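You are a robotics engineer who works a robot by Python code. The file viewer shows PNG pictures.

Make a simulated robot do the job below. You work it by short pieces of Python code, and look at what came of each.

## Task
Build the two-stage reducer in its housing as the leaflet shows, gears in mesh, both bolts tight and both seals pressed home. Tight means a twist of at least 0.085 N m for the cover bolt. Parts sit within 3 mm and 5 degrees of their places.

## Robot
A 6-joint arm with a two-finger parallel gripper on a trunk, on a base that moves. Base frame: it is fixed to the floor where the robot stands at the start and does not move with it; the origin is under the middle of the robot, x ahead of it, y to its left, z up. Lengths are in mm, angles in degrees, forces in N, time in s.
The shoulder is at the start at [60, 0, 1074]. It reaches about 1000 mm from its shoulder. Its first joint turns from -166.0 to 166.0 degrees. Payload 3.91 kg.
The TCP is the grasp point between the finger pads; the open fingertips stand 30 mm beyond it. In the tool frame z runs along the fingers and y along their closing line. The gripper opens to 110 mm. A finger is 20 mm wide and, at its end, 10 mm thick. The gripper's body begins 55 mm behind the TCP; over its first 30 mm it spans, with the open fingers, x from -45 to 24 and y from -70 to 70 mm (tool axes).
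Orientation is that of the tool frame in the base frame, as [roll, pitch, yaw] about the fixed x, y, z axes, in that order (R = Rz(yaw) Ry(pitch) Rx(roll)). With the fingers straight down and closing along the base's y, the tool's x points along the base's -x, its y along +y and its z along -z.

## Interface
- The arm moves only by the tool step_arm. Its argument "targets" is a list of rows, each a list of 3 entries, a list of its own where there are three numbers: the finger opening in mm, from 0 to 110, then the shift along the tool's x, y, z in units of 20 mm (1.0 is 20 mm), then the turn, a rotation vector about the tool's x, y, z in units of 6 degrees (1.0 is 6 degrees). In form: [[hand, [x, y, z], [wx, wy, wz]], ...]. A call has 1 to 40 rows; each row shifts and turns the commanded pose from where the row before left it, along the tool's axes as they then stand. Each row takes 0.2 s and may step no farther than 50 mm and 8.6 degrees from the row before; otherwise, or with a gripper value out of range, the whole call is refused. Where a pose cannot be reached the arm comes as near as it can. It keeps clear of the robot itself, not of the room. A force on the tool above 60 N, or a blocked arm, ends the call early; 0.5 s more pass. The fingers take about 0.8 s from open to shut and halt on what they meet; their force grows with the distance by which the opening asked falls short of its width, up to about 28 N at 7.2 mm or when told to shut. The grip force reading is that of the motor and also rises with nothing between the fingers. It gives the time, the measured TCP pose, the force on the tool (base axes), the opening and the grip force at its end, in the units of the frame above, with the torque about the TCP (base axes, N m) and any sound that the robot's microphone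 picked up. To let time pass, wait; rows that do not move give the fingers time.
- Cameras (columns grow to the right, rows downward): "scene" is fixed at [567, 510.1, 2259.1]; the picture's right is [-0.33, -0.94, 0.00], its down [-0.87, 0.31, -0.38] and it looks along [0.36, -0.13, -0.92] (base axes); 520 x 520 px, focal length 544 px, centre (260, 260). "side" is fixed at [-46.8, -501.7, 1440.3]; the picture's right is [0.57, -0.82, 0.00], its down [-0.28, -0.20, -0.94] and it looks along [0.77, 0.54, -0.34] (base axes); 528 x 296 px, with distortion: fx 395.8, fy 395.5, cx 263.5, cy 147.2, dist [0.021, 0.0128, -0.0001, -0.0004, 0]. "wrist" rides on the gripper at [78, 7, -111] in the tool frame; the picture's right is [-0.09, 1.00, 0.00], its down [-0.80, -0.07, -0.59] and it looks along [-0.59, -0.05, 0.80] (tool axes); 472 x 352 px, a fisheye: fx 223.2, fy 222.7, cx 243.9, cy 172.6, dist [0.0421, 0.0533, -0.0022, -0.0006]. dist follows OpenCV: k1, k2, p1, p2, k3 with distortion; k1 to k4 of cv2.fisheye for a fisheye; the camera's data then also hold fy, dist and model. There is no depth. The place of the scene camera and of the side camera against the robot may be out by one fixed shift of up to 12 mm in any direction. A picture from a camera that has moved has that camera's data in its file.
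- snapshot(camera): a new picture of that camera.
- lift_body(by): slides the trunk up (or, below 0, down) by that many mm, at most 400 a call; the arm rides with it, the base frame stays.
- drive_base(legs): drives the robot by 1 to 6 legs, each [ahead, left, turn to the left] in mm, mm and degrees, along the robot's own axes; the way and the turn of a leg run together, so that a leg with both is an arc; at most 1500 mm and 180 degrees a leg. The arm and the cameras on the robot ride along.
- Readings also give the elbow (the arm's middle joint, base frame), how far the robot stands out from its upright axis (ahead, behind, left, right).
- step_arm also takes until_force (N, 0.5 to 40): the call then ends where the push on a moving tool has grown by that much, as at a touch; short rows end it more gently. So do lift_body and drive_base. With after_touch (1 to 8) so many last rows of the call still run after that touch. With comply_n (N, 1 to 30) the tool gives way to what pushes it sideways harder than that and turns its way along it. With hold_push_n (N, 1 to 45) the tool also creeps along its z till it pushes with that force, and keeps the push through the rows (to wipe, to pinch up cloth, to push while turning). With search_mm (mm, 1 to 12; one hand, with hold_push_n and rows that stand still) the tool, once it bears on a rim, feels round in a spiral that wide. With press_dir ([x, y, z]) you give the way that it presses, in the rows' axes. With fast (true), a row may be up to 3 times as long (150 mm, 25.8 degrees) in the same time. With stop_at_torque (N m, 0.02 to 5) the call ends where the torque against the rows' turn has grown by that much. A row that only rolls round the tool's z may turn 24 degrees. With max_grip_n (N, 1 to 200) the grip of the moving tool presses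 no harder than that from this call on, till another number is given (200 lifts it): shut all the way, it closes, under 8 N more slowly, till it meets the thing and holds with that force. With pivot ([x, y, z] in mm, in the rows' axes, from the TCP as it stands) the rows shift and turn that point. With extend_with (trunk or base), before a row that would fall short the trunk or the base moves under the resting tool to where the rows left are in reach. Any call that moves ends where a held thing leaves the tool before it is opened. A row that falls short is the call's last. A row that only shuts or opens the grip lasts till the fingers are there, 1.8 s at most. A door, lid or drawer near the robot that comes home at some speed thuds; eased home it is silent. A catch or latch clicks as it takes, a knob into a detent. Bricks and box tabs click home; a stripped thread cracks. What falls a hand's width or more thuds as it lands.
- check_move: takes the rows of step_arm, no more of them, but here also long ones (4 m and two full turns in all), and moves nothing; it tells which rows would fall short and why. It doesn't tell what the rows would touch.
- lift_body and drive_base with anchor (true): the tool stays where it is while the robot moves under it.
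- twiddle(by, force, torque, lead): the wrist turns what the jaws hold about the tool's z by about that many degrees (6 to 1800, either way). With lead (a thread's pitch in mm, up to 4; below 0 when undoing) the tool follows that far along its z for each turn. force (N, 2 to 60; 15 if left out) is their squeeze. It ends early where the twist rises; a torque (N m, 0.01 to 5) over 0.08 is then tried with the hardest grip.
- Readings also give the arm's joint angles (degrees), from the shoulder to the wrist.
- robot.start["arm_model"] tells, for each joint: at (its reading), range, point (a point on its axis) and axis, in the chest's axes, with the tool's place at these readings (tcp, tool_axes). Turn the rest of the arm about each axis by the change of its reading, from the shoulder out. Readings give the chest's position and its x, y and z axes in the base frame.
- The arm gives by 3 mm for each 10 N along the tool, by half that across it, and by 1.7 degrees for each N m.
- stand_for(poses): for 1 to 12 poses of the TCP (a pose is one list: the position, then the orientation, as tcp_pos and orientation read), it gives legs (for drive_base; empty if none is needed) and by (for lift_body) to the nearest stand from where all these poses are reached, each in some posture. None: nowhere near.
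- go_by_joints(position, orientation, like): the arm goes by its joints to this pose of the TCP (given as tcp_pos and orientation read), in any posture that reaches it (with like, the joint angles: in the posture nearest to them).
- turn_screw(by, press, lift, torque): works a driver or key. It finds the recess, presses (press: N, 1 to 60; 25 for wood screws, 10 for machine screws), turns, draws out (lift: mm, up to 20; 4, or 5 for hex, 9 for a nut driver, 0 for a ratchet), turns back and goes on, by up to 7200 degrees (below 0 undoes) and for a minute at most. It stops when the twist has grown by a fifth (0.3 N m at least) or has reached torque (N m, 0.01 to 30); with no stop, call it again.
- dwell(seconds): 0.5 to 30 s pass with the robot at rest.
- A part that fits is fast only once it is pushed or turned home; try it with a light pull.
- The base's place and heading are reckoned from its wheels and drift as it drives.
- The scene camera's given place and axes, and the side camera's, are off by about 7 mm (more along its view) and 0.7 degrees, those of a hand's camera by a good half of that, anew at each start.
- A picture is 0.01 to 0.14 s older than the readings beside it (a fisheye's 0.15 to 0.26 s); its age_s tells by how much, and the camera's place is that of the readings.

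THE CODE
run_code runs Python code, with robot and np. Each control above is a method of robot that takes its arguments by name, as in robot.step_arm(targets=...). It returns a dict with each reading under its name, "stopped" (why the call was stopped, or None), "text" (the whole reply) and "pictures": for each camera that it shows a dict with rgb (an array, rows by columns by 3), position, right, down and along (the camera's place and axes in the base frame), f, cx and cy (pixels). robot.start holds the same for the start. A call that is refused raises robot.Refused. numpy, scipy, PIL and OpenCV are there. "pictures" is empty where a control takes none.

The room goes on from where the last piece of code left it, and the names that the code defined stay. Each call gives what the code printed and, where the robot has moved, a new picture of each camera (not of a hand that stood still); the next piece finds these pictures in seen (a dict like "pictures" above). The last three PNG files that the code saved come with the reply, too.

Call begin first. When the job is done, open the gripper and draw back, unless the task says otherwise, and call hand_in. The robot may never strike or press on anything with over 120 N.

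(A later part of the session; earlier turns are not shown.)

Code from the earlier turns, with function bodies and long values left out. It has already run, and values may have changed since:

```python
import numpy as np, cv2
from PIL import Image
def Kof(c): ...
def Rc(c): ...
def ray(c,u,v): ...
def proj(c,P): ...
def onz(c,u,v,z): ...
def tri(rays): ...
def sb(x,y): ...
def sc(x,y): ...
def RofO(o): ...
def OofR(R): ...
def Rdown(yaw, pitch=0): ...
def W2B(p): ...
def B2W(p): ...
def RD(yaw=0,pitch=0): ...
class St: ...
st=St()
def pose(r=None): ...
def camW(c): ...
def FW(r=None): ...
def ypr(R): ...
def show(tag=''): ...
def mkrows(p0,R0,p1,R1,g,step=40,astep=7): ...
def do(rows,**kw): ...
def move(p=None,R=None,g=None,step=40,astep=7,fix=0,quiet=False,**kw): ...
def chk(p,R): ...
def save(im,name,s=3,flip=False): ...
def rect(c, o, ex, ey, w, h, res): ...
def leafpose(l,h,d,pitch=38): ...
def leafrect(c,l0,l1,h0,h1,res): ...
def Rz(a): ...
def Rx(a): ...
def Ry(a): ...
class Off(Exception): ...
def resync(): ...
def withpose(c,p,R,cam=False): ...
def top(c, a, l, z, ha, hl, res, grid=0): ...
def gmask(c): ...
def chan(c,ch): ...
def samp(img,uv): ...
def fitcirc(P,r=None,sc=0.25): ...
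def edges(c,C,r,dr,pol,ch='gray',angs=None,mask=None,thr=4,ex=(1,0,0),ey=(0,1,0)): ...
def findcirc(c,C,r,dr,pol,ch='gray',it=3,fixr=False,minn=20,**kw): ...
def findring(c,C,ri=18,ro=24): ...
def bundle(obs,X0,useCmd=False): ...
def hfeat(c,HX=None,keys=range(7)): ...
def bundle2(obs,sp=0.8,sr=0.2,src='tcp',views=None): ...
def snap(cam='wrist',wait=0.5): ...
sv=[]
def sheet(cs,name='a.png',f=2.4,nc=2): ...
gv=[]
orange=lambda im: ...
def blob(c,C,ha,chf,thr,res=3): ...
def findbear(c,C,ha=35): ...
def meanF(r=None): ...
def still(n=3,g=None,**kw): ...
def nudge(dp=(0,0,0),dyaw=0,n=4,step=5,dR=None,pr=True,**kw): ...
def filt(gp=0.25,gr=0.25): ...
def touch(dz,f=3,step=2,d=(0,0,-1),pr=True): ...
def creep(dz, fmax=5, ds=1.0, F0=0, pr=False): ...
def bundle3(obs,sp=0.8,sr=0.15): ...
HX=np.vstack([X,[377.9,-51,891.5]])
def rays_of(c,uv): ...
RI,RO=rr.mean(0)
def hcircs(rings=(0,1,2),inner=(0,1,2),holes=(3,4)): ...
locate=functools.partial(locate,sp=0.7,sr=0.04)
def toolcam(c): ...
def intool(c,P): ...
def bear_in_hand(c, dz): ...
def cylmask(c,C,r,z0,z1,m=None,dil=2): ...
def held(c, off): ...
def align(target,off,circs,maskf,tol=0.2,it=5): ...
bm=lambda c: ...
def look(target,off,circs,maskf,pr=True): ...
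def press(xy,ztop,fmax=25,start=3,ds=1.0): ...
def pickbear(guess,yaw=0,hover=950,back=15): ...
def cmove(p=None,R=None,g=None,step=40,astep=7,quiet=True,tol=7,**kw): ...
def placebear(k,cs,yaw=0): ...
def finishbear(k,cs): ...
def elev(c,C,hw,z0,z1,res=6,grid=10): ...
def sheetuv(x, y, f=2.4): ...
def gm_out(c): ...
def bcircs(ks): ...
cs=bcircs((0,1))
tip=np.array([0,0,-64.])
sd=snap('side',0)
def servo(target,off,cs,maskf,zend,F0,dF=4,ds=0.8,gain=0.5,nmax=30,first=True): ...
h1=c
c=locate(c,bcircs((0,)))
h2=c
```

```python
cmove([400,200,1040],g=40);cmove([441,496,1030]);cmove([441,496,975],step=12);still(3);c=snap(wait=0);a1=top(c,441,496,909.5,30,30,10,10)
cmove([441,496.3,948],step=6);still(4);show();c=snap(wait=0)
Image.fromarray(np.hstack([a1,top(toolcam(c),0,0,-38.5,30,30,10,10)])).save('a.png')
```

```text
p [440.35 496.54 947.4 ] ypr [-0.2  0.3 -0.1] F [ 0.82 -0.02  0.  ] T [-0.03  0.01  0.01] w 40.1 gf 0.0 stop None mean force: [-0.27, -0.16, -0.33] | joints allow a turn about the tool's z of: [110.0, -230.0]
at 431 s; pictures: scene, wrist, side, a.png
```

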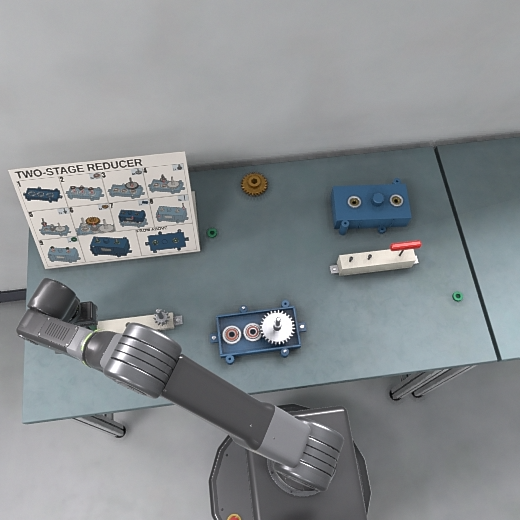

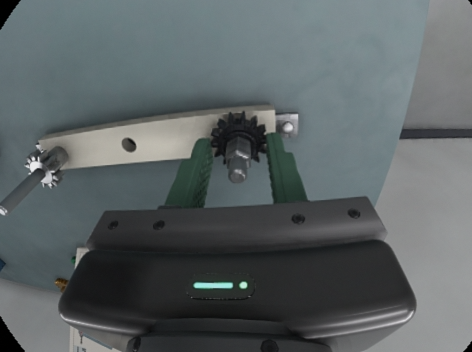

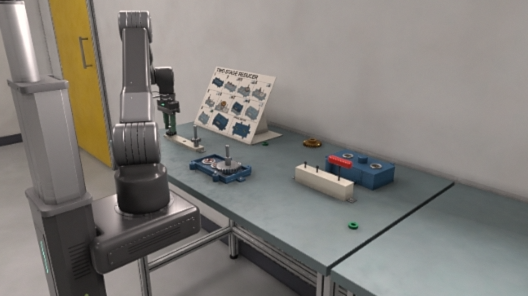

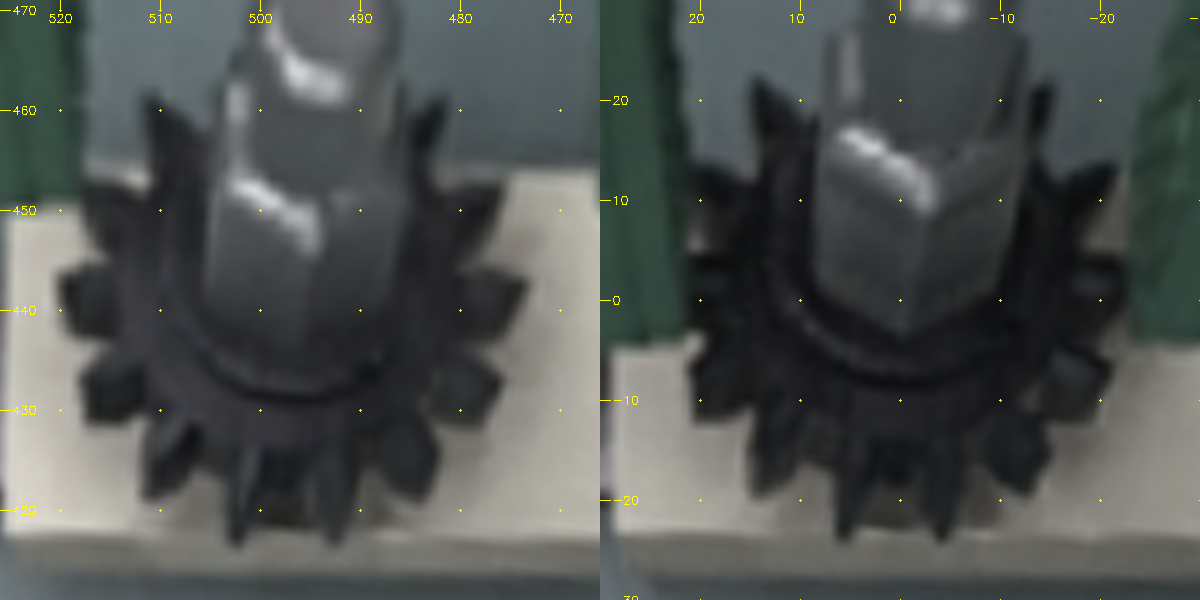

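```python
nudge([2.7,0,0]);c0=snap(wait=0);still(8,g=0);show();mg1=snap(wait=0)
for i in range(4): nudge([0,0,4])
nudge([0,0,10]);mg2=snap(wait=0)
def gearover(im,cen,N,ph,rt,ha,res,rr=None):
    im=np.ascontiguousarray(im)
    for k in range(N):
        a=np.radians(ph+360*k/N);P=np.array(cen)+rt*np.array([np.cos(a),np.sin(a)])
        cv2.circle(im,(int(round((ha-P[1])*res)),int(round((ha-P[0])*res))),2,(255,0,0),-1)
    return im
Image.fromarray(np.hstack([gearover(top(toolcam(c),0,0,-38,30,30,10,10),(0,0),14,90,24,30,10) for c in(c0,mg1,mg2)])).save('a.png')
```

```text
cmd [443.7 496.3 948. ] yaw -0.1 meas [443.07 495.81 947.2 ] F [ 0.07 -0.03  0.01] T [0.03 0.01 0.01] w 40.1
 p [442.63 495.92 947.2 ] ypr [-0.2  0.2 -0.1] F [-0.55  1.11  0.4 ] T [-0.02 -0.02 -0.01] w 16.6 gf 28.5 stop None mean force: [-0.1, 0.18, 0.11] | joints allow a turn about the tool's z of: [110.0, -230.0]
cmd [443.7 496.3 952. ] yaw -0.1 meas [441.71 495.92 951.  ] F [-0.06  0.23 -2.12] T [-0.02 -0.    0.02] w 16.6
cmd [443.7 496.3 956. ] yaw -0.1 meas [442.53 496.41 956.6 ] F [ 0.02 -0.3  -2.09] T [-0.   -0.04  0.  ] w 16.6
cmd [443.7 496.3 960. ] yaw -0.1 meas [443.5  496.62 959.8 ] F [ 0.33  0.07 -2.4 ] T [ 0.01 -0.01  0.01] w 16.6
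cmd [443.7 496.3 964. ] yaw -0.1 meas [442.41 497.4  964.6 ] F [ 0.04 -0.05 -1.83] T [-0.02 -0.   -0.01] w 16.6
cmd [443.7 496.3 974. ] yaw -0.1 meas [443.2  497.07 974.8 ] F [-0.11  0.36 -2.32] T [ 0.03 -0.   -0.03] w 16.6
at 440 s; pictures: scene, wrist, side, a.png
```

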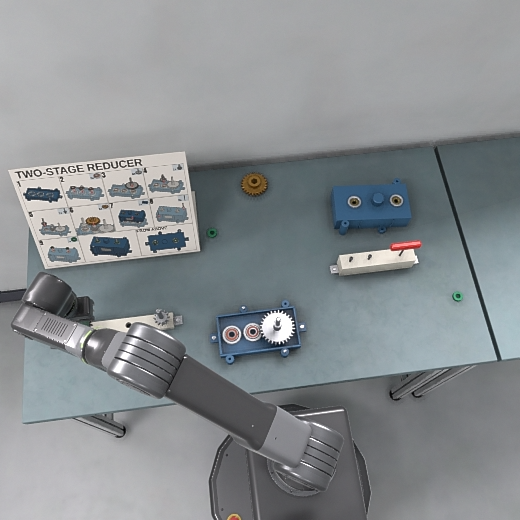

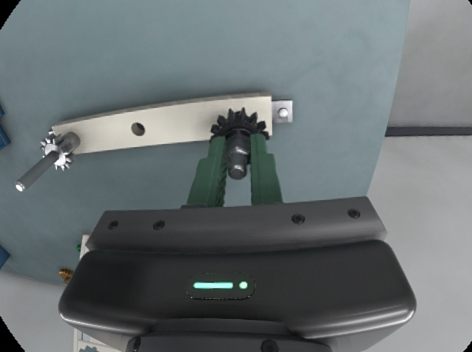

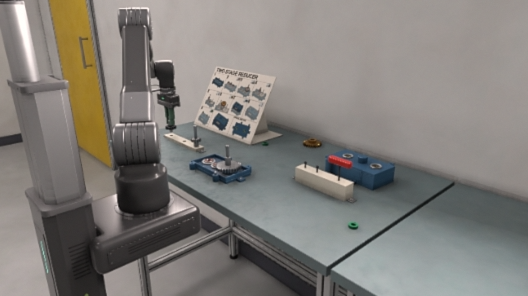

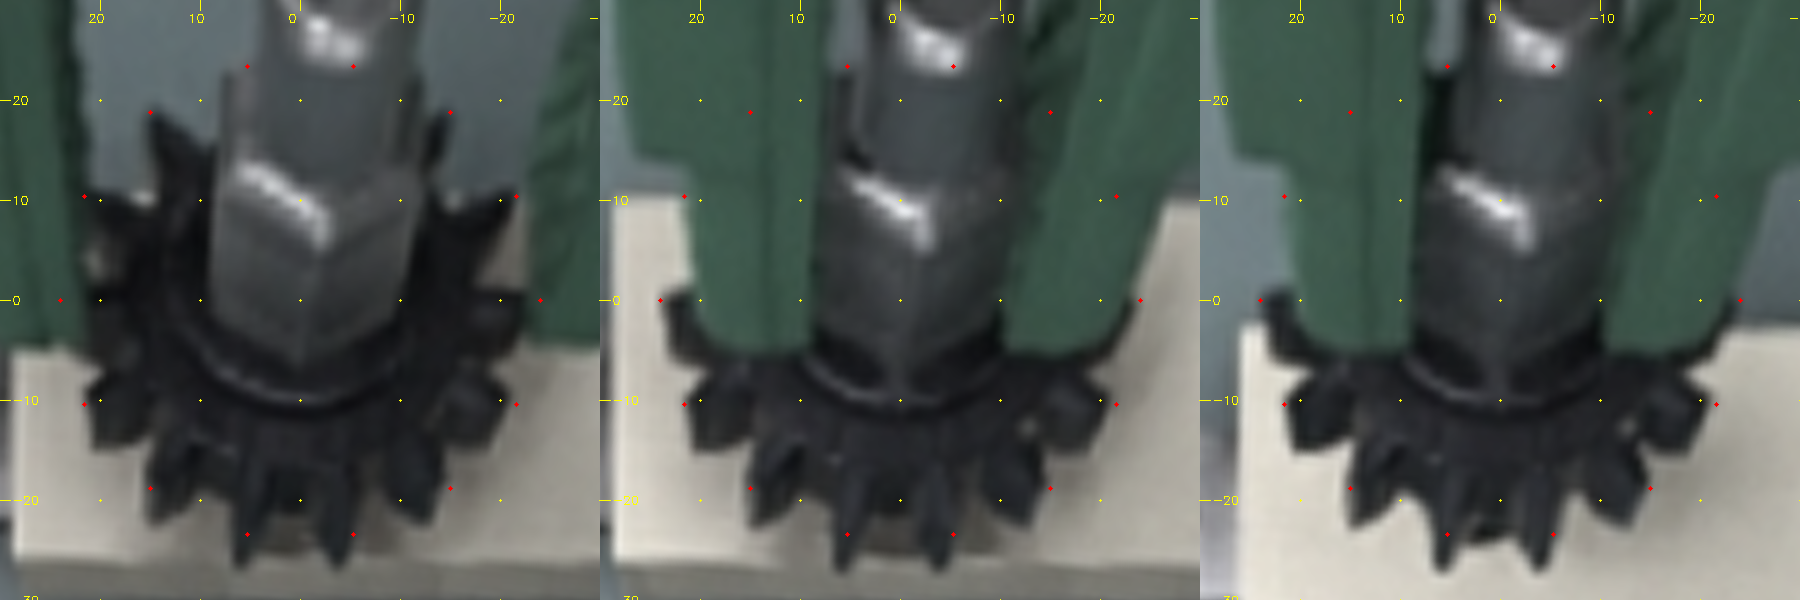

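```python
cmove([443,496,1000],step=10);cmove([375,496,1000],step=20);cmove([375,200,1000],step=25);cmove([HX[1,0],HX[1,1],1000],RD(12.6),step=20);cmove([HX[1,0],HX[1,1],973],step=8);still(4)
def gm_mid(c): return cylmask(toolcam(c),[0,0],25,-36,-52,cylmask(toolcam(c),[0,0],11,-50,-67))
cs=bcircs((0,));tip=np.array([-0.2,0,-65.6])
c,e,z=look(HX[1],tip,cs,gm_mid);nudge([*e,-2]);c,e,z=look(HX[1],tip,cs,gm_mid)
Image.fromarray(top(c,378.7,65,919,45,70,9,10)).save('a.png')
```

```text
err [1.16 0.23] z of part 908.3 ypr [12.86 -0.22 -0.12]
cmd [379.92  76.19 971.  ] yaw 12.7 meas [378.77  77.14 971.3 ] F [-0.13 -0.07 -2.45] T [ 0.03 -0.01 -0.02] w 16.6
   err [ 0.15 -0.56] z of part 906.9 ypr [12.7  -0.26 -0.39]
at 452 s; pictures: scene, wrist, side, a.png
```

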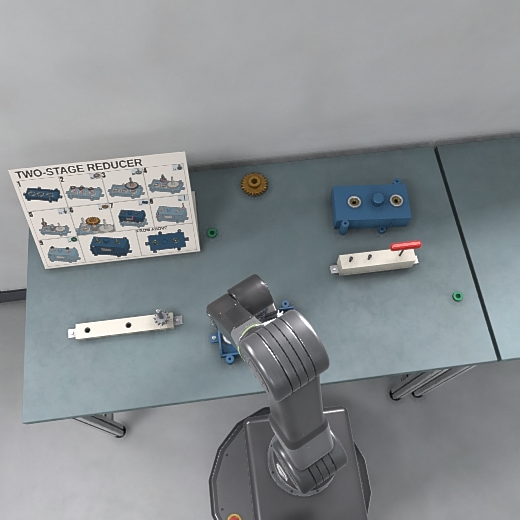

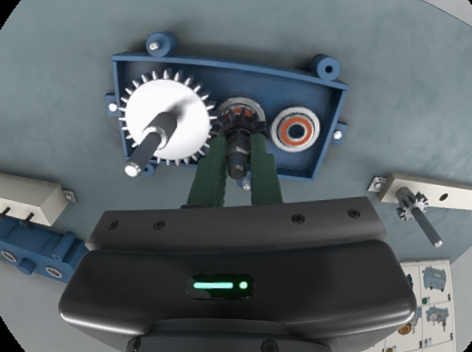

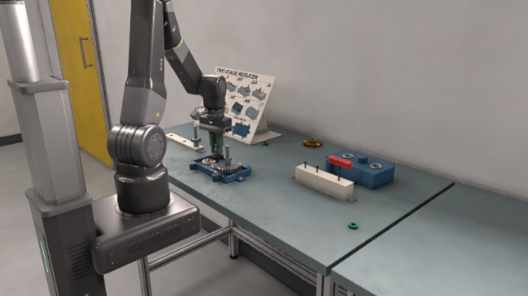

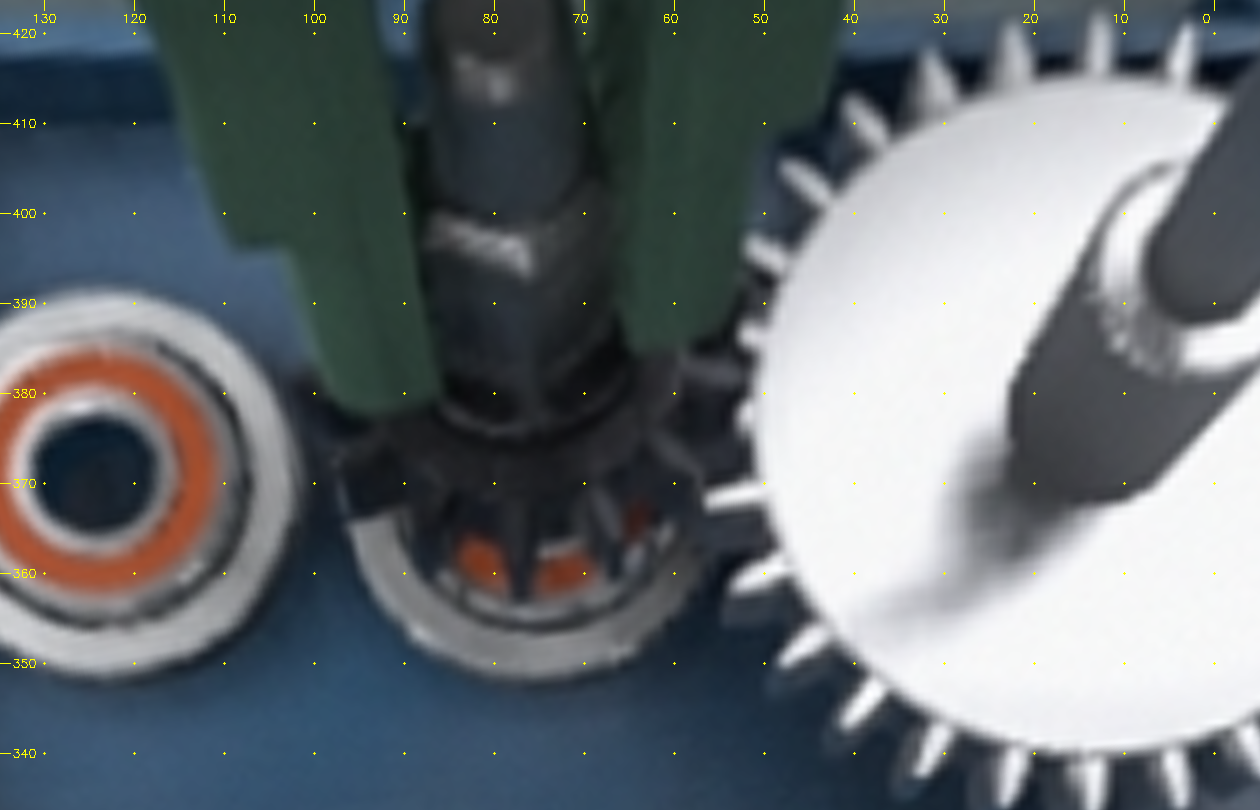

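```python
c,e,z,F=servo(HX[1],tip,cs,gm_mid,887,-2.2,dF=6,ds=1,first=False)
Image.fromarray(top(c,378.7,65,917,45,70,9,10)).save('a.png')
```

```text
err [ 0.1  -0.52] z of part 906.8 ypr [12.78 -0.22 -0.2 ]
cmdz 970.0 err [ 0.42 -0.31] z 905.3 F [ 0.13 -0.17 -2.33] T [ 0.   -0.01  0.04]
cmdz 969.0 err [ 0.65 -0.21] z 905.4 F [ 0.2   0.08 -2.27] T [0.01 0.01 0.01]
cmdz 968.0 err [-0.37 -0.47] z 903.1 F [-0.07 -0.15 -1.92] T [0.02 0.02 0.  ]
cmdz 967.0 err [-0.9   0.13] z 902.0 F [ 0.16  0.14 -2.19] T [-0.02  0.01  0.01]
cmdz 966.0 err [-1.14  0.14] z 900.7 F [ 0.03  0.29 -2.06] T [-0.02  0.03 -0.01]
cmdz 965.0 err [0.34 0.18] z 901.0 F [ 0.01  0.   -2.22] T [0.   0.   0.02]
cmdz 964.0 err [-0.77 -0.36] z 899.6 F [ 0.13 -0.13 -2.26] T [-0.01 -0.    0.06]
cmdz 963.0 err [-0.14  0.13] z 898.5 F [-0.1  -0.62 -2.07] T [ 0.01 -0.02  0.04]
cmdz 962.0 err [ 0.26 -0.35] z 897.7 F [ 0.09 -0.01 -1.63] T [ 0.   -0.02  0.01]
cmdz 961.0 err [-0.46  0.39] z 895.9 F [-0.28  0.6  -2.31] T [0.02 0.01 0.  ]
cmdz 960.0 err [0.43 0.23] z 895.6 F [ 0.06  0.05 -2.08] T [-0.02 -0.04 -0.05]
cmdz 959.0 err [-0.55  0.51] z 893.7 F [-0.67 -0.12 -2.34] T [-0.01 -0.    0.  ]
cmdz 958.0 err [0.44 0.29] z 894.5 F [ 0.24  0.17 -1.85] T [-0.01 -0.01  0.  ]
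cmdz 957.0 err [-0.17 -0.1 ] z 892.4 F [ 1.16 -1.65 -1.78] T [-0.08 -0.05  0.01]
cmdz 956.0 err [0.19 0.11] z 892.1 F [ 1.25 -1.48 -1.67] T [-0.08 -0.08 -0.01]
cmdz 955.0 err [-0.41 -0.27] z 890.0 F [ 1.35 -1.65 -1.38] T [-0.07 -0.06  0.04]
cmdz 954.0 err [ 0.11 -0.14] z 889.6 F [ 1.5  -1.59 -0.76] T [-0.09 -0.07  0.05]
cmdz 953.0 err [ 0.1  -0.15] z 889.6 F [ 1.32 -1.8   1.28] T [-0.04 -0.1  -0.02]
cmdz 952.0 err [ 0.07 -0.19] z 889.6 F [ 1.32 -2.13  4.29] T [-0.07 -0.12  0.04]
at 472 s; pictures: scene, wrist, side, a.png
```

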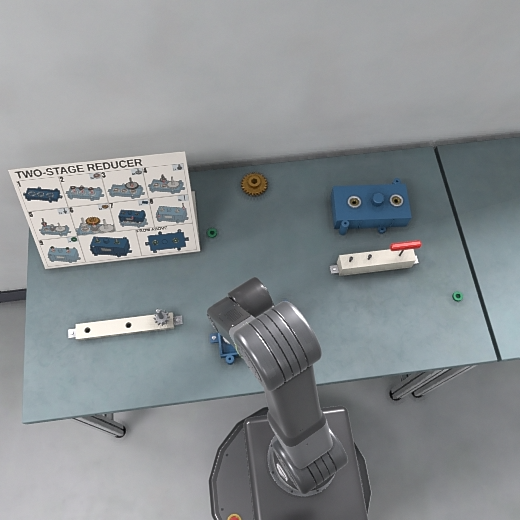

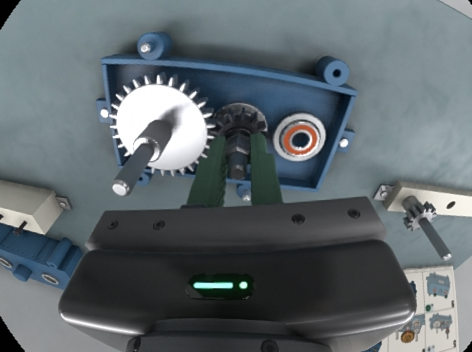

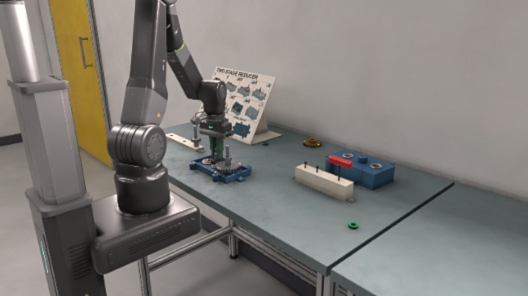

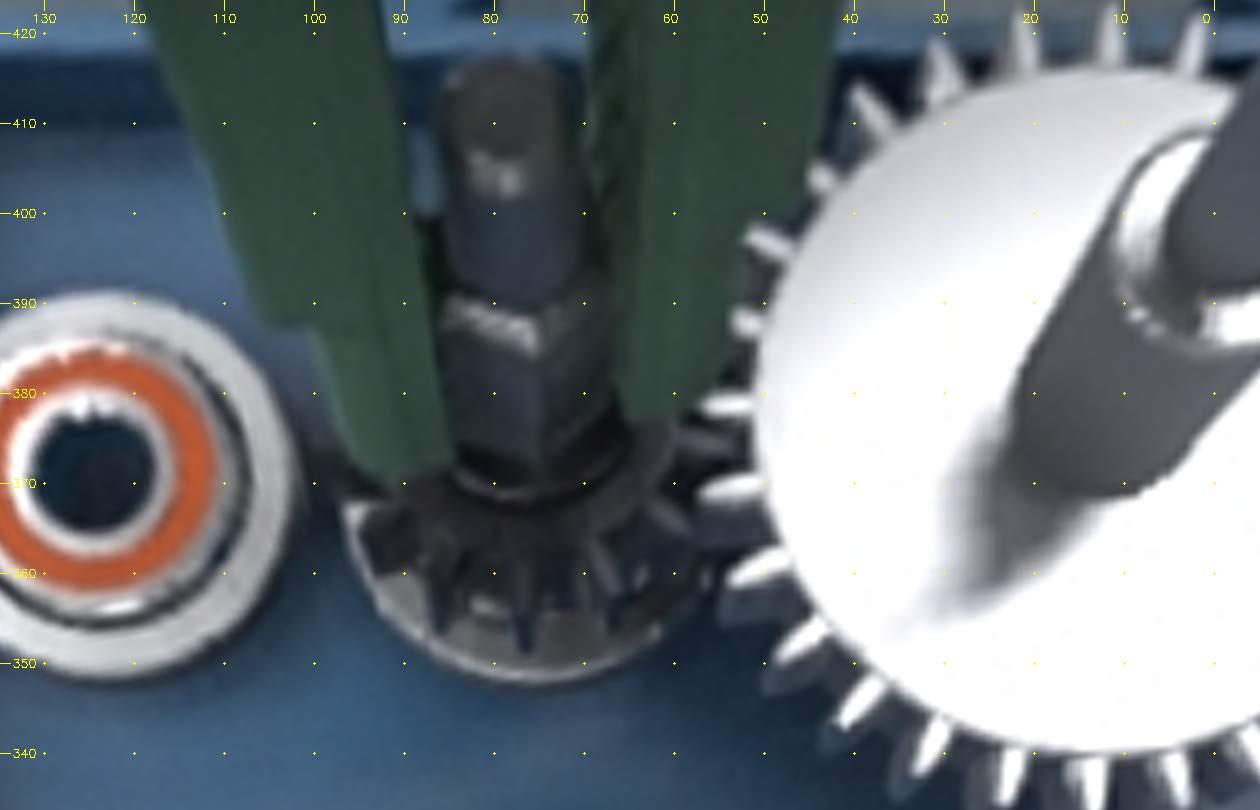

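```python
nudge([0.5,-0.5,1.5]);still(5,g=34);nudge([0,0,75],step=10)
cmove([445,66,1030],RD(0),g=110);c=snap();c=locate(c,bcircs((0,)));h1=c
a1=top(c,378.7,60,917,32,50,9,10)
a2=top(c,378.7,76,947,32,25,9,10)
Image.fromarray(np.hstack([a1,a2])).save('a.png')
ims=[top(gv[i],821,12,z,45,45,6.5,10) for i in (2,3) for z in (892,905)]
Image.fromarray(np.vstack([np.hstack(ims[:2]),np.hstack(ims[2:])])).save('b.png')
Image.fromarray(np.hstack([top(sv[i],442,301,z,28,28,10,10) for i,z in ((2,925),(0,925),(5,925))])).save('c.png')
```

```text
cmd [379.49  75.3  953.5 ] yaw 12.7 meas [379.59  76.19 955.3 ] F [-0.06  0.71  1.23] T [0.01 0.01 0.02] w 16.6
cmd [ 379.49   75.3  1028.5 ] yaw 12.7 meas [ 379.99   74.84 1029.2 ] F [-0.29  0.04  0.04] T [-0.02 -0.01  0.  ] w 33.8
locate: d [ 0.34  0.78 -1.49 -0.    0.    0.08] n [72, 72, 72, 24] med 0.07 vis-cmd [-0.17  1.15 -0.33]
at 480 s; pictures: scene, wrist, side, a.png, b.png, c.png
```

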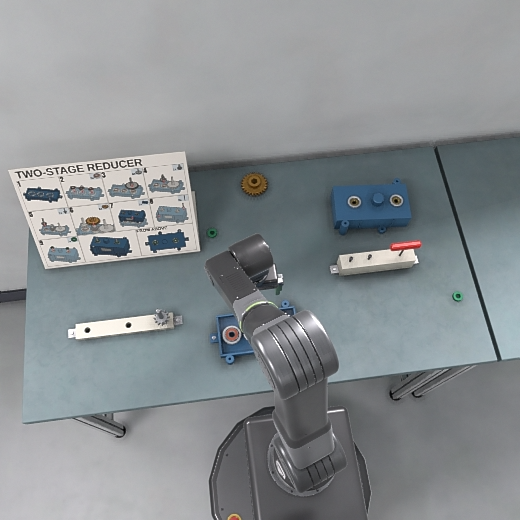

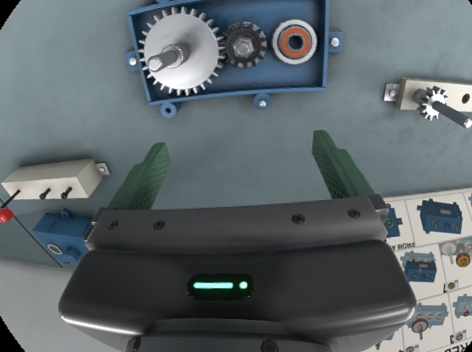

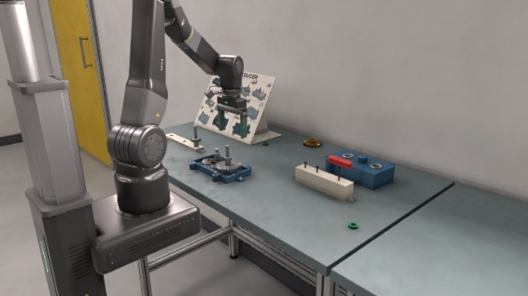

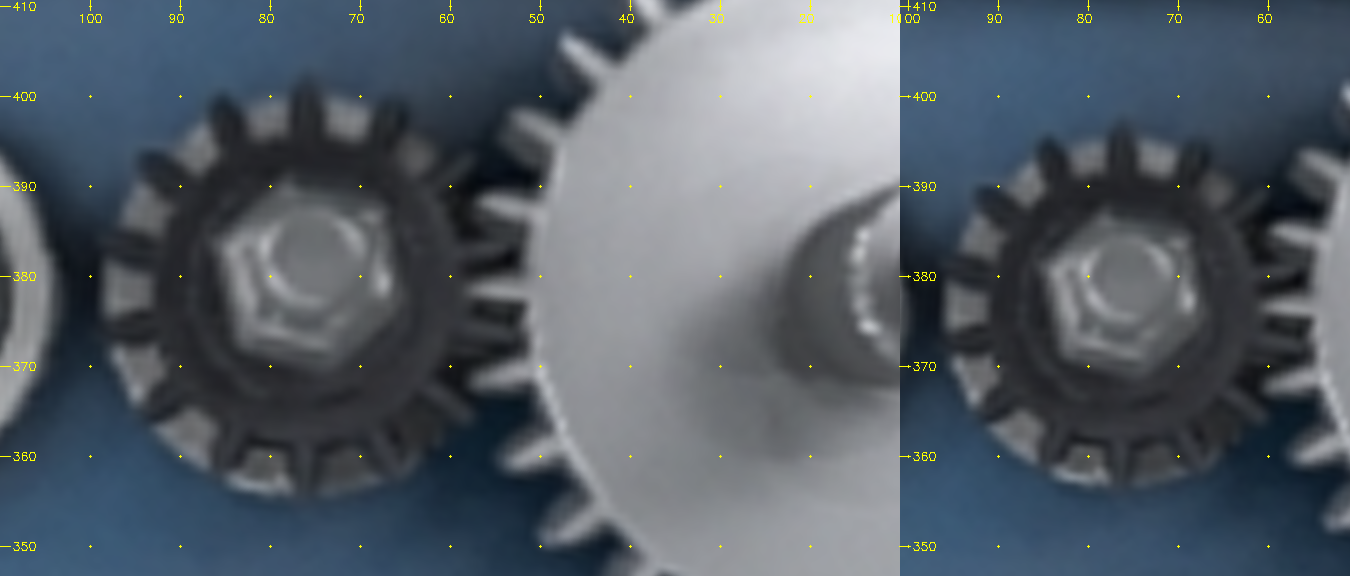

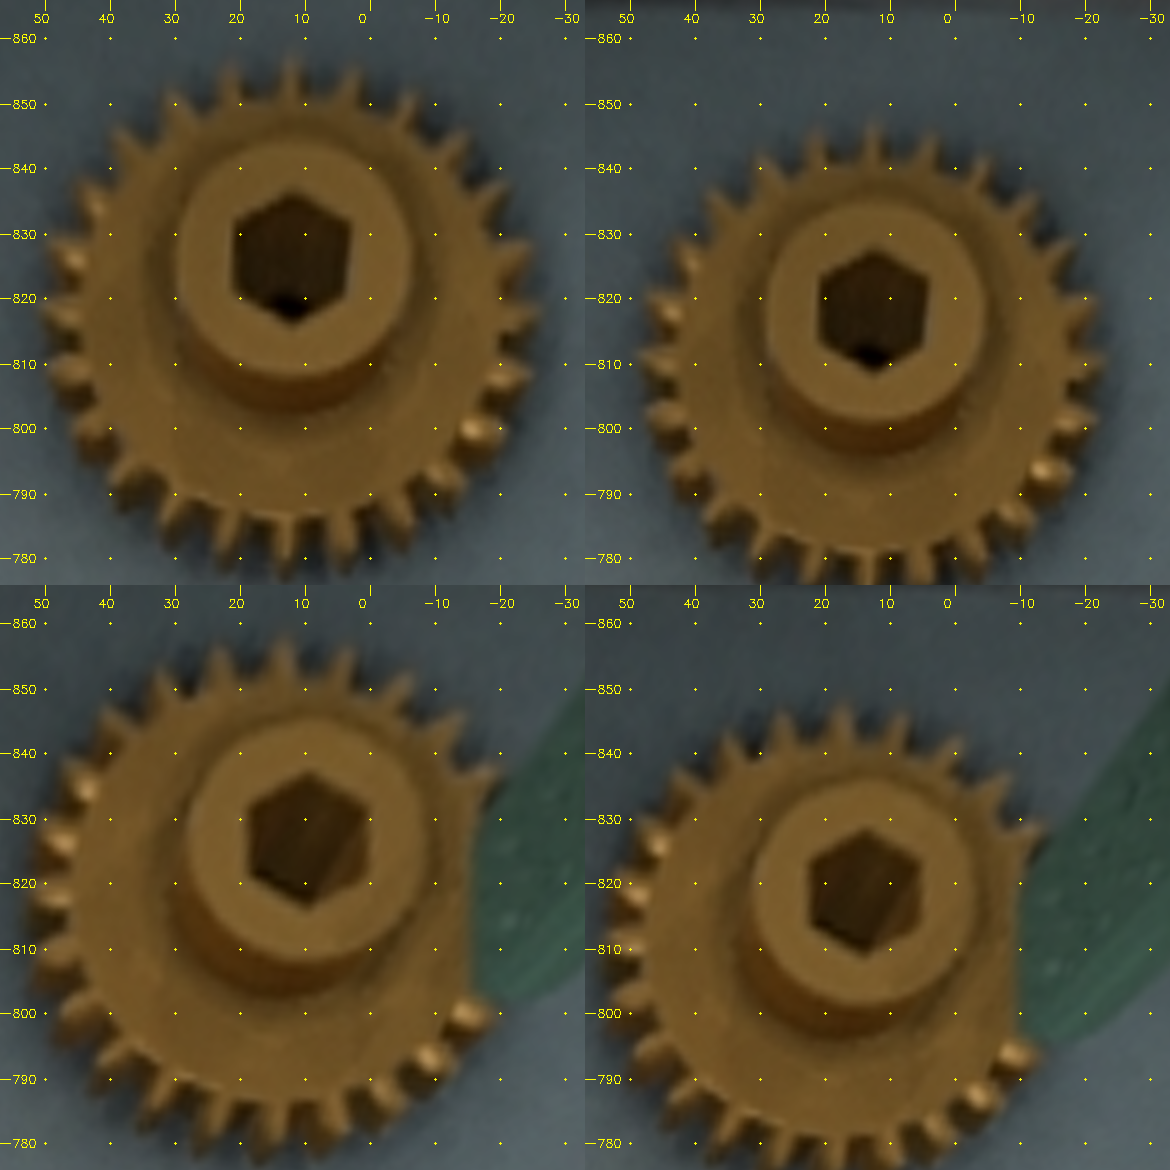

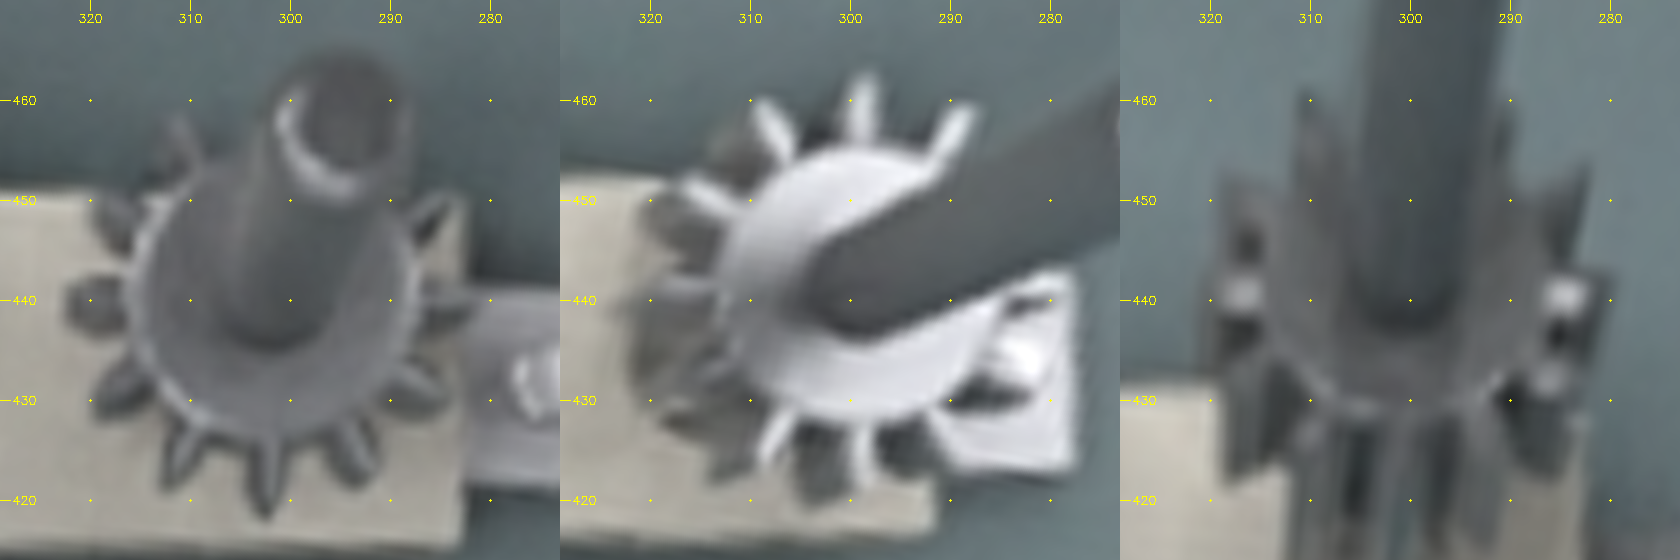

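```python
cmove([442.5,300.5,1030],g=36);cmove([442.5,300.5,990],step=12);cmove([442.5,300.5,962],step=6);still(4);show();c=snap(wait=0)
Image.fromarray(np.hstack([gearover(top(toolcam(c),0,0,-dz,30,30,10,10),(0,0),12,0,21,30,10) for dz in (36,)])).save('a.png')
```

```text
p [441.04 301.54 961.9 ] ypr [ 0.1 -0.1 -0.1] F [ 0.23 -0.56  0.1 ] T [ 0.04 -0.02 -0.01] w 35.9 gf 0.1 stop None mean force: [0.1, 0.13, -0.06] | joints allow a turn about the tool's z of: [120.0, -210.0]
at 486 s; pictures: scene, wrist, side, a.png
```

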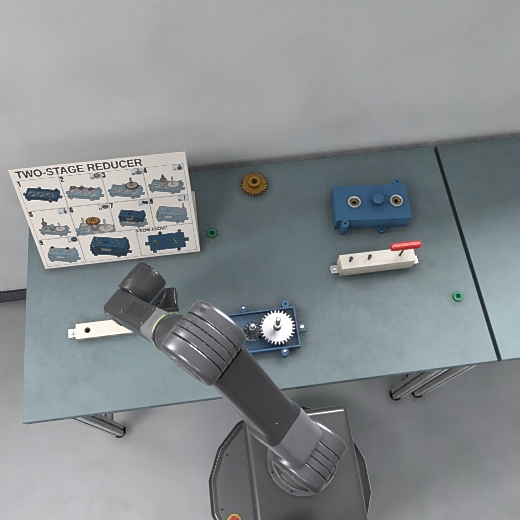

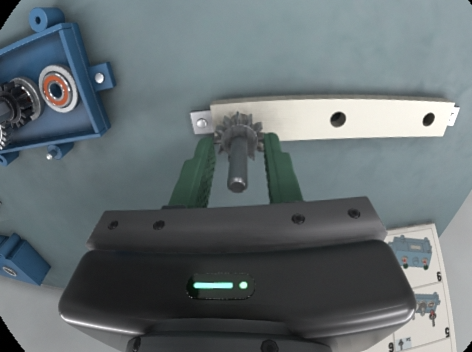

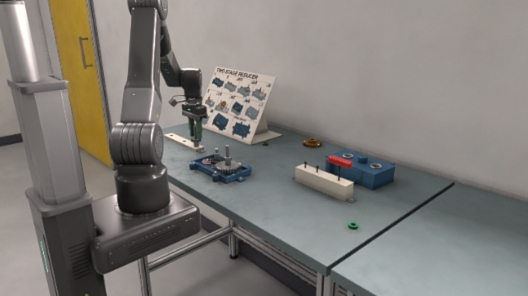

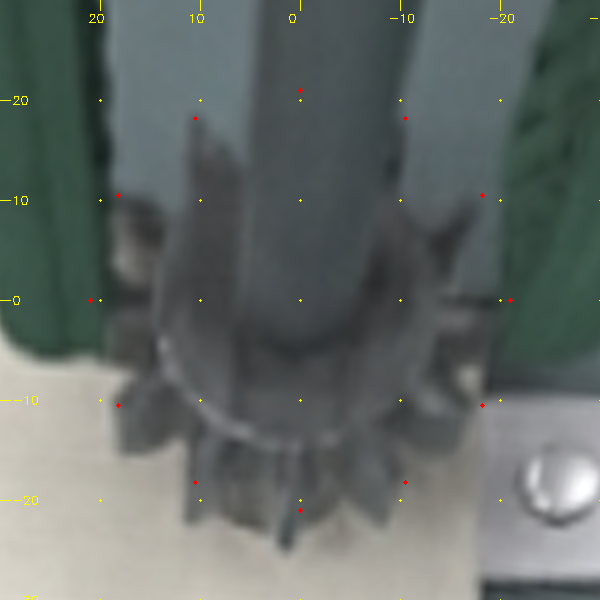

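```python
nudge([0,0.4,0]);still(8,g=0);show()
for i in range(4): nudge([0,0,4])
nudge([0,0,10]);ig=snap(wait=0)
cmove([442,301,1015],step=10);cmove([HX[0,0],HX[0,1],1015],RD(-10.8),step=20);cmove([HX[0,0],HX[0,1],989],step=8);still(4)
def gm_in(c): return cylmask(toolcam(c),[0,0],22,-34,-50,cylmask(toolcam(c),[0,0],11,-50,-82))
cs=bcircs((0,));tip=np.array([0,0,-80.4])
c,e,z=look(HX[0],tip,cs,gm_in);print([len(x[2]) for x in c['E']])
def circover(im,c,circs,x0,y0,f,col=(255,0,0)):
    for C,r in circs:
        a=np.radians(np.arange(0,360,10));uv=proj(c,np.array(C)+r*np.c_[np.cos(a),np.sin(a),0*a])
        for u,v in uv: cv2.circle(im,(int((u-x0+.5)*f),int((v-y0+.5)*f)),1,col,-1)
    return im
def zoom(c,circs=(),x0=200,y0=85,w=80,h=115,f=8,cam=None):
    im=cv2.resize(c['rgb'][y0:y0+h,x0:x0+w],None,fx=f,fy=f,interpolation=cv2.INTER_CUBIC)
    return np.ascontiguousarray(circover(im,cam or c,circs,x0,y0,f)[::-1,::-1])
M=[([0,0,-36],14.25),([0,0,18],6),([0,0,-69.4],10)]
Image.fromarray(np.hstack([zoom(x,M,cam=toolcam(x)) for x in(ig,c)])).save('a.png')
```

```text
cmd [442.5 300.9 962. ] yaw 0.0 meas [441.04 301.54 961.9 ] F [ 0.09 -0.05 -0.06] T [-0.01 -0.01  0.01] w 35.9
 p [442.26 301.09 961.9 ] ypr [ 0.3 -0.2 -0.1] F [-0.03 -0.31 -0.2 ] T [ 0.05 -0.01  0.02] w 11.4 gf 28.2 stop None mean force: [-0.09, 0.22, 0.14] | joints allow a turn about the tool's z of: [120.0, -210.0]
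cmd [442.5 300.9 966. ] yaw 0.0 meas [441.89 300.91 966.9 ] F [ 0.08  0.29 -2.22] T [ 0.04 -0.   -0.01] w 11.4
cmd [442.5 300.9 970. ] yaw 0.0 meas [442.44 303.08 969.9 ] F [ 0.1   0.07 -1.94] T [-0.03 -0.02  0.03] w 11.4
cmd [442.5 300.9 974. ] yaw 0.0 meas [443.42 301.86 974.6 ] F [-0.08 -0.08 -1.92] T [ 0.02 -0.02  0.01] w 11.4
cmd [442.5 300.9 978. ] yaw 0.0 meas [443.47 301.67 979.1 ] F [-0.01 -0.21 -2.07] T [-0.01 -0.03 -0.02] w 11.4
cmd [442.5 300.9 988. ] yaw 0.0 meas [442.07 301.97 988.7 ] F [ 0.16 -0.03 -1.82] T [-0.01 -0.04  0.03] w 11.4
   err [ 0.32 -1.01] z of part 908.7 ypr [-10.52  -0.2    0.11]
[37, 17, 24, 24]
at 502 s; pictures: scene, wrist, side, a.png
```

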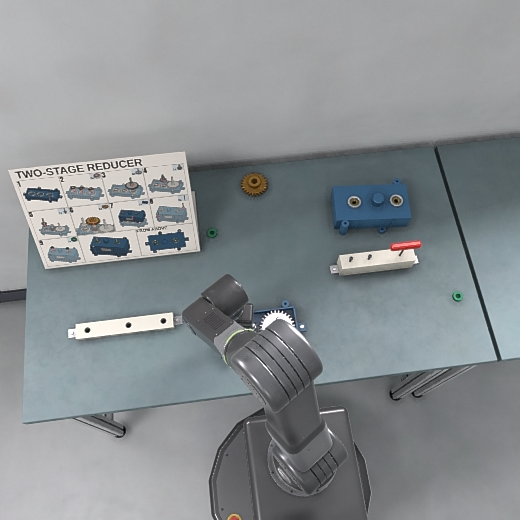

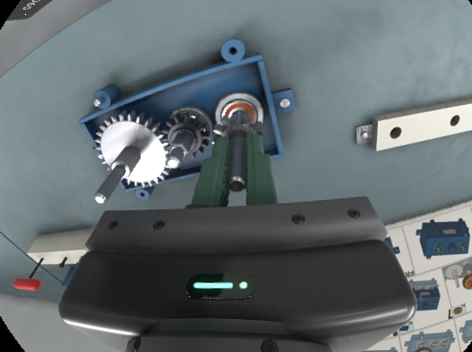

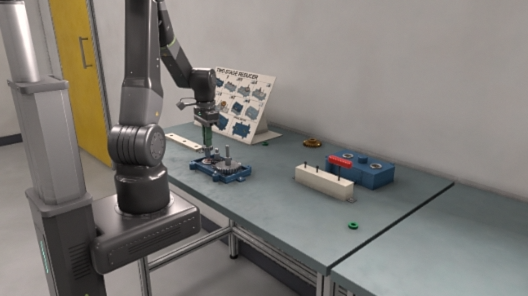

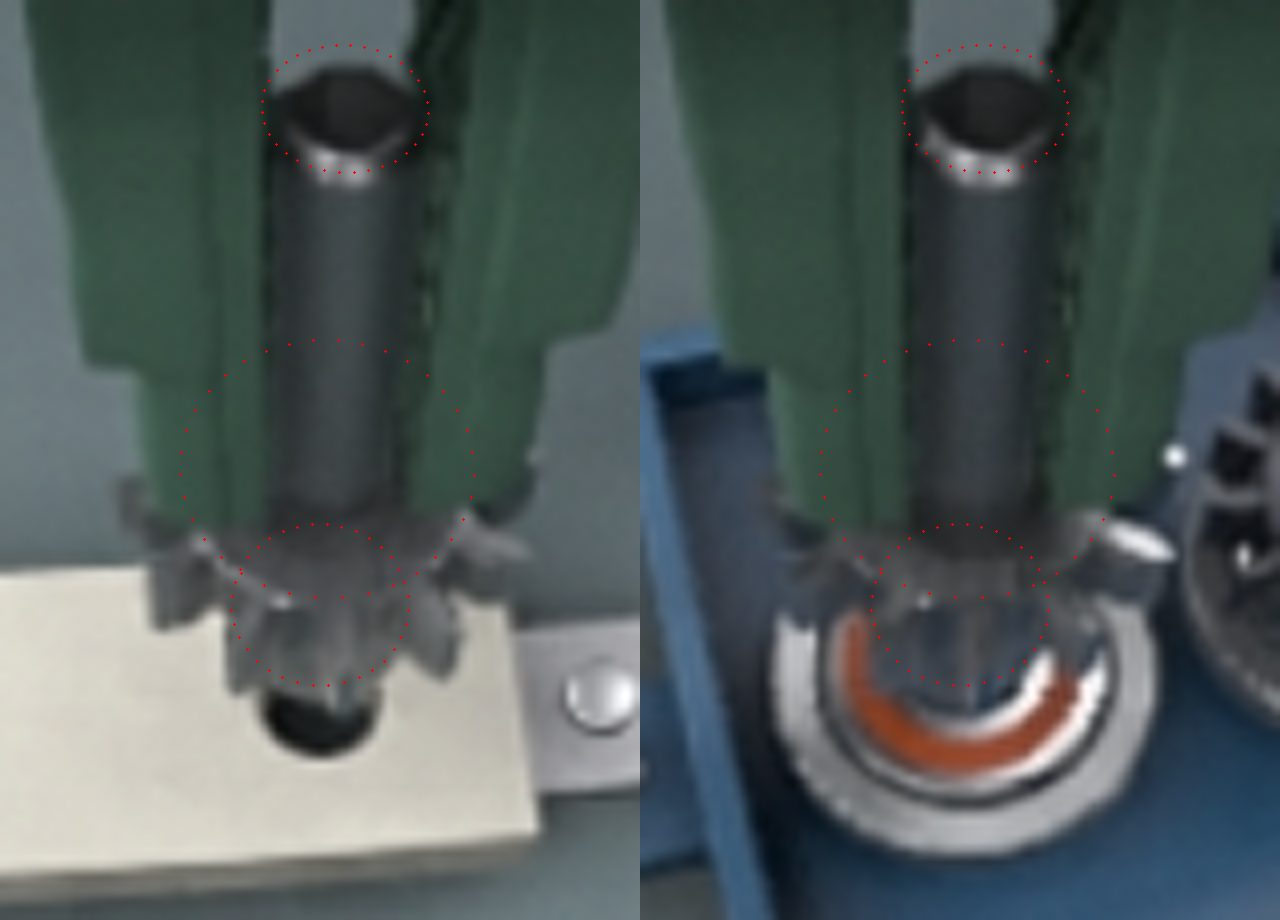

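```python
c,e,z,F=servo(HX[0],tip,cs,gm_in,887,-2.0,dF=6,ds=1)
Image.fromarray(np.hstack([gearover(top(toolcam(x),0,0,-36,30,30,10,10),(0,0),12,0,21,30,10) for x in (ig,c)])).save('a.png')
```

```text
err [ 0.31 -0.98] z of part 908.7 ypr [-10.54  -0.2    0.11]
   err [-0.01  0.46] z of part 908.5 ypr [-10.56  -0.2    0.11]
cmdz 987.5 err [ 0.48 -0.22] z 907.5 F [-0.08  0.   -2.05] T [-0.04 -0.01  0.  ]
cmdz 986.5 err [0.12 0.28] z 906.4 F [-0.03 -0.12 -2.04] T [ 0.01 -0.03 -0.03]
cmdz 985.5 err [-0.01 -0.05] z 904.4 F [ 0.03  0.21 -2.24] T [-0.   -0.04 -0.02]
cmdz 984.5 err [-0.26  0.4 ] z 903.6 F [-0.04 -0.16 -2.24] T [-0.03 -0.02  0.  ]
cmdz 983.5 err [-0.29  0.4 ] z 903.5 F [ 0.02 -0.01 -2.16] T [0.   0.03 0.  ]
cmdz 982.5 err [-0.77 -0.16] z 902.7 F [ 0.08  0.2  -1.91] T [ 0.01  0.01 -0.01]
cmdz 981.5 err [-0.23  0.14] z 901.7 F [ 0.28  0.4  -2.11] T [ 0.01  0.01 -0.01]
cmdz 980.5 err [ 0.66 -0.24] z 900.4 F [ 0.15 -0.14 -1.9 ] T [0. 0. 0.]
cmdz 979.5 err [-0.2  -0.23] z 899.4 F [-0.04  0.   -1.88] T [-0.01 -0.    0.  ]
cmdz 978.5 err [-0.07  0.05] z 898.4 F [ 0.46  0.09 -1.14] T [ 0.06 -0.08 -0.01]
cmdz 977.5 err [-0.35  0.02] z 897.6 F [ 1.49 -1.3   0.68] T [-0.07 -0.09  0.01]
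cmdz 976.5 err [-0.77  0.21] z 897.7 F [ 2.42 -0.84  2.72] T [-0.05 -0.18  0.01]
cmdz 975.5 err [-0.84  0.25] z 897.6 F [ 3.42 -0.44  3.53] T [-0.03 -0.23  0.04]
cmdz 974.5 err [-1.06  0.44] z 894.7 F [ 4.13 -0.52 -1.05] T [-0.04 -0.29 -0.02]
cmdz 973.5 err [-0.95  0.43] z 894.0 F [ 5.35 -0.31 -0.21] T [-0.04 -0.41 -0.03]
cmdz 972.5 err [-0.15  0.14] z 893.1 F [ 5.64 -0.88 -0.15] T [-0.09 -0.36  0.01]
cmdz 971.5 err [ 0.5 -0. ] z 892.5 F [ 4.79 -2.05 -0.21] T [-0.2  -0.3   0.03]
cmdz 970.5 err [ 0.55 -0.04] z 890.5 F [ 4.07 -2.04 -0.61] T [-0.14 -0.28  0.02]
cmdz 969.5 err [ 0.46 -0.09] z 889.9 F [ 4.09 -2.52  0.77] T [-0.18 -0.23  0.02]
cmdz 968.5 err [ 0.49 -0.06] z 889.9 F [ 4.2  -2.2   3.98] T [-0.17 -0.19  0.02]
cmdz 967.5 err [ 0.42 -0.13] z 889.9 F [ 3.75 -2.95  6.61] T [-0.14 -0.19  0.  ]
at 526 s; pictures: scene, wrist, side, a.png
```

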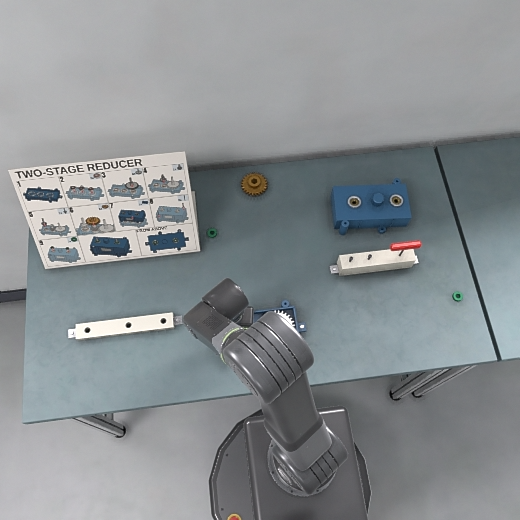

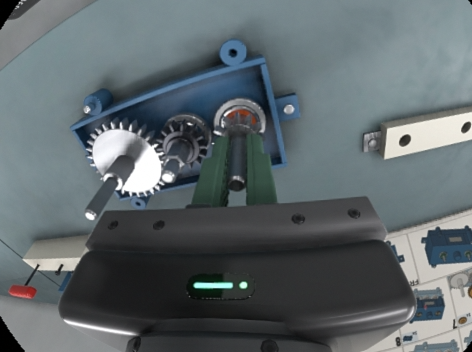

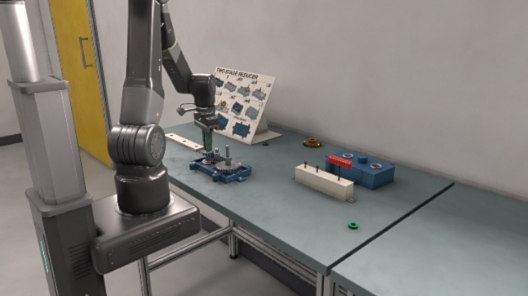

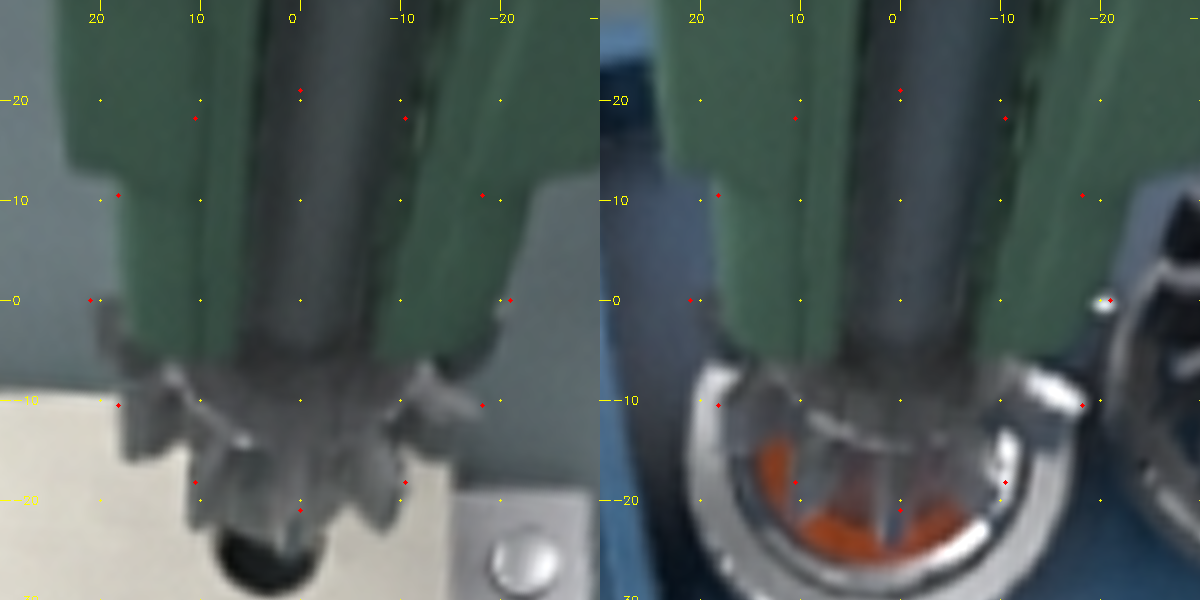

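```python
nudge([1,-0.5,1.5]);still(5,g=30);nudge([0,0,65],step=10)
cmove([440,110,1035],RD(0),g=110);c=snap();c=locate(c,[(HX[k],3.1,1,'b',10) for k in (3,4)]+[(HX[0],RO,-1,'r',15)]);h1=c
im=top(c,378.9,102,933,35,55,10,10)
def dots(im,a0,l0,ha,hl,res,cen,N,ph,rt,col=(255,0,0)):
    for k in range(N):
        a=np.radians(ph+360*k/N);P=np.array(cen[:2])+rt*np.array([np.cos(a),np.sin(a)])
        cv2.circle(im,(int(round((l0+hl-P[1])*res)),int(round((a0+ha-P[0])*res))),2,col,-1)
    return im
dots(im,378.9,102,35,55,10,HX[0],12,-11.1,21);dots(im,378.9,102,35,55,10,HX[1],24,12.6,39,(0,255,0))
Image.fromarray(im).save('a.png')
```

```text
cmd [378.98 129.54 969.  ] yaw -10.7 meas [379.76 131.31 970.7 ] F [ 2.22 -2.15  3.78] T [-0.15 -0.1   0.  ] w 11.4
cmd [ 378.98  129.54 1034.  ] yaw -10.7 meas [ 379.09  129.73 1033.4 ] F [ 0.14 -0.04  0.04] T [0.01 0.03 0.  ] w 29.6
locate: d [-0.23  0.74 -0.36  0.    0.    0.03] n [24, 62] med 0.12 vis-cmd [-0.44  0.52 -0.14]
at 533 s; pictures: scene, wrist, side, a.png
```

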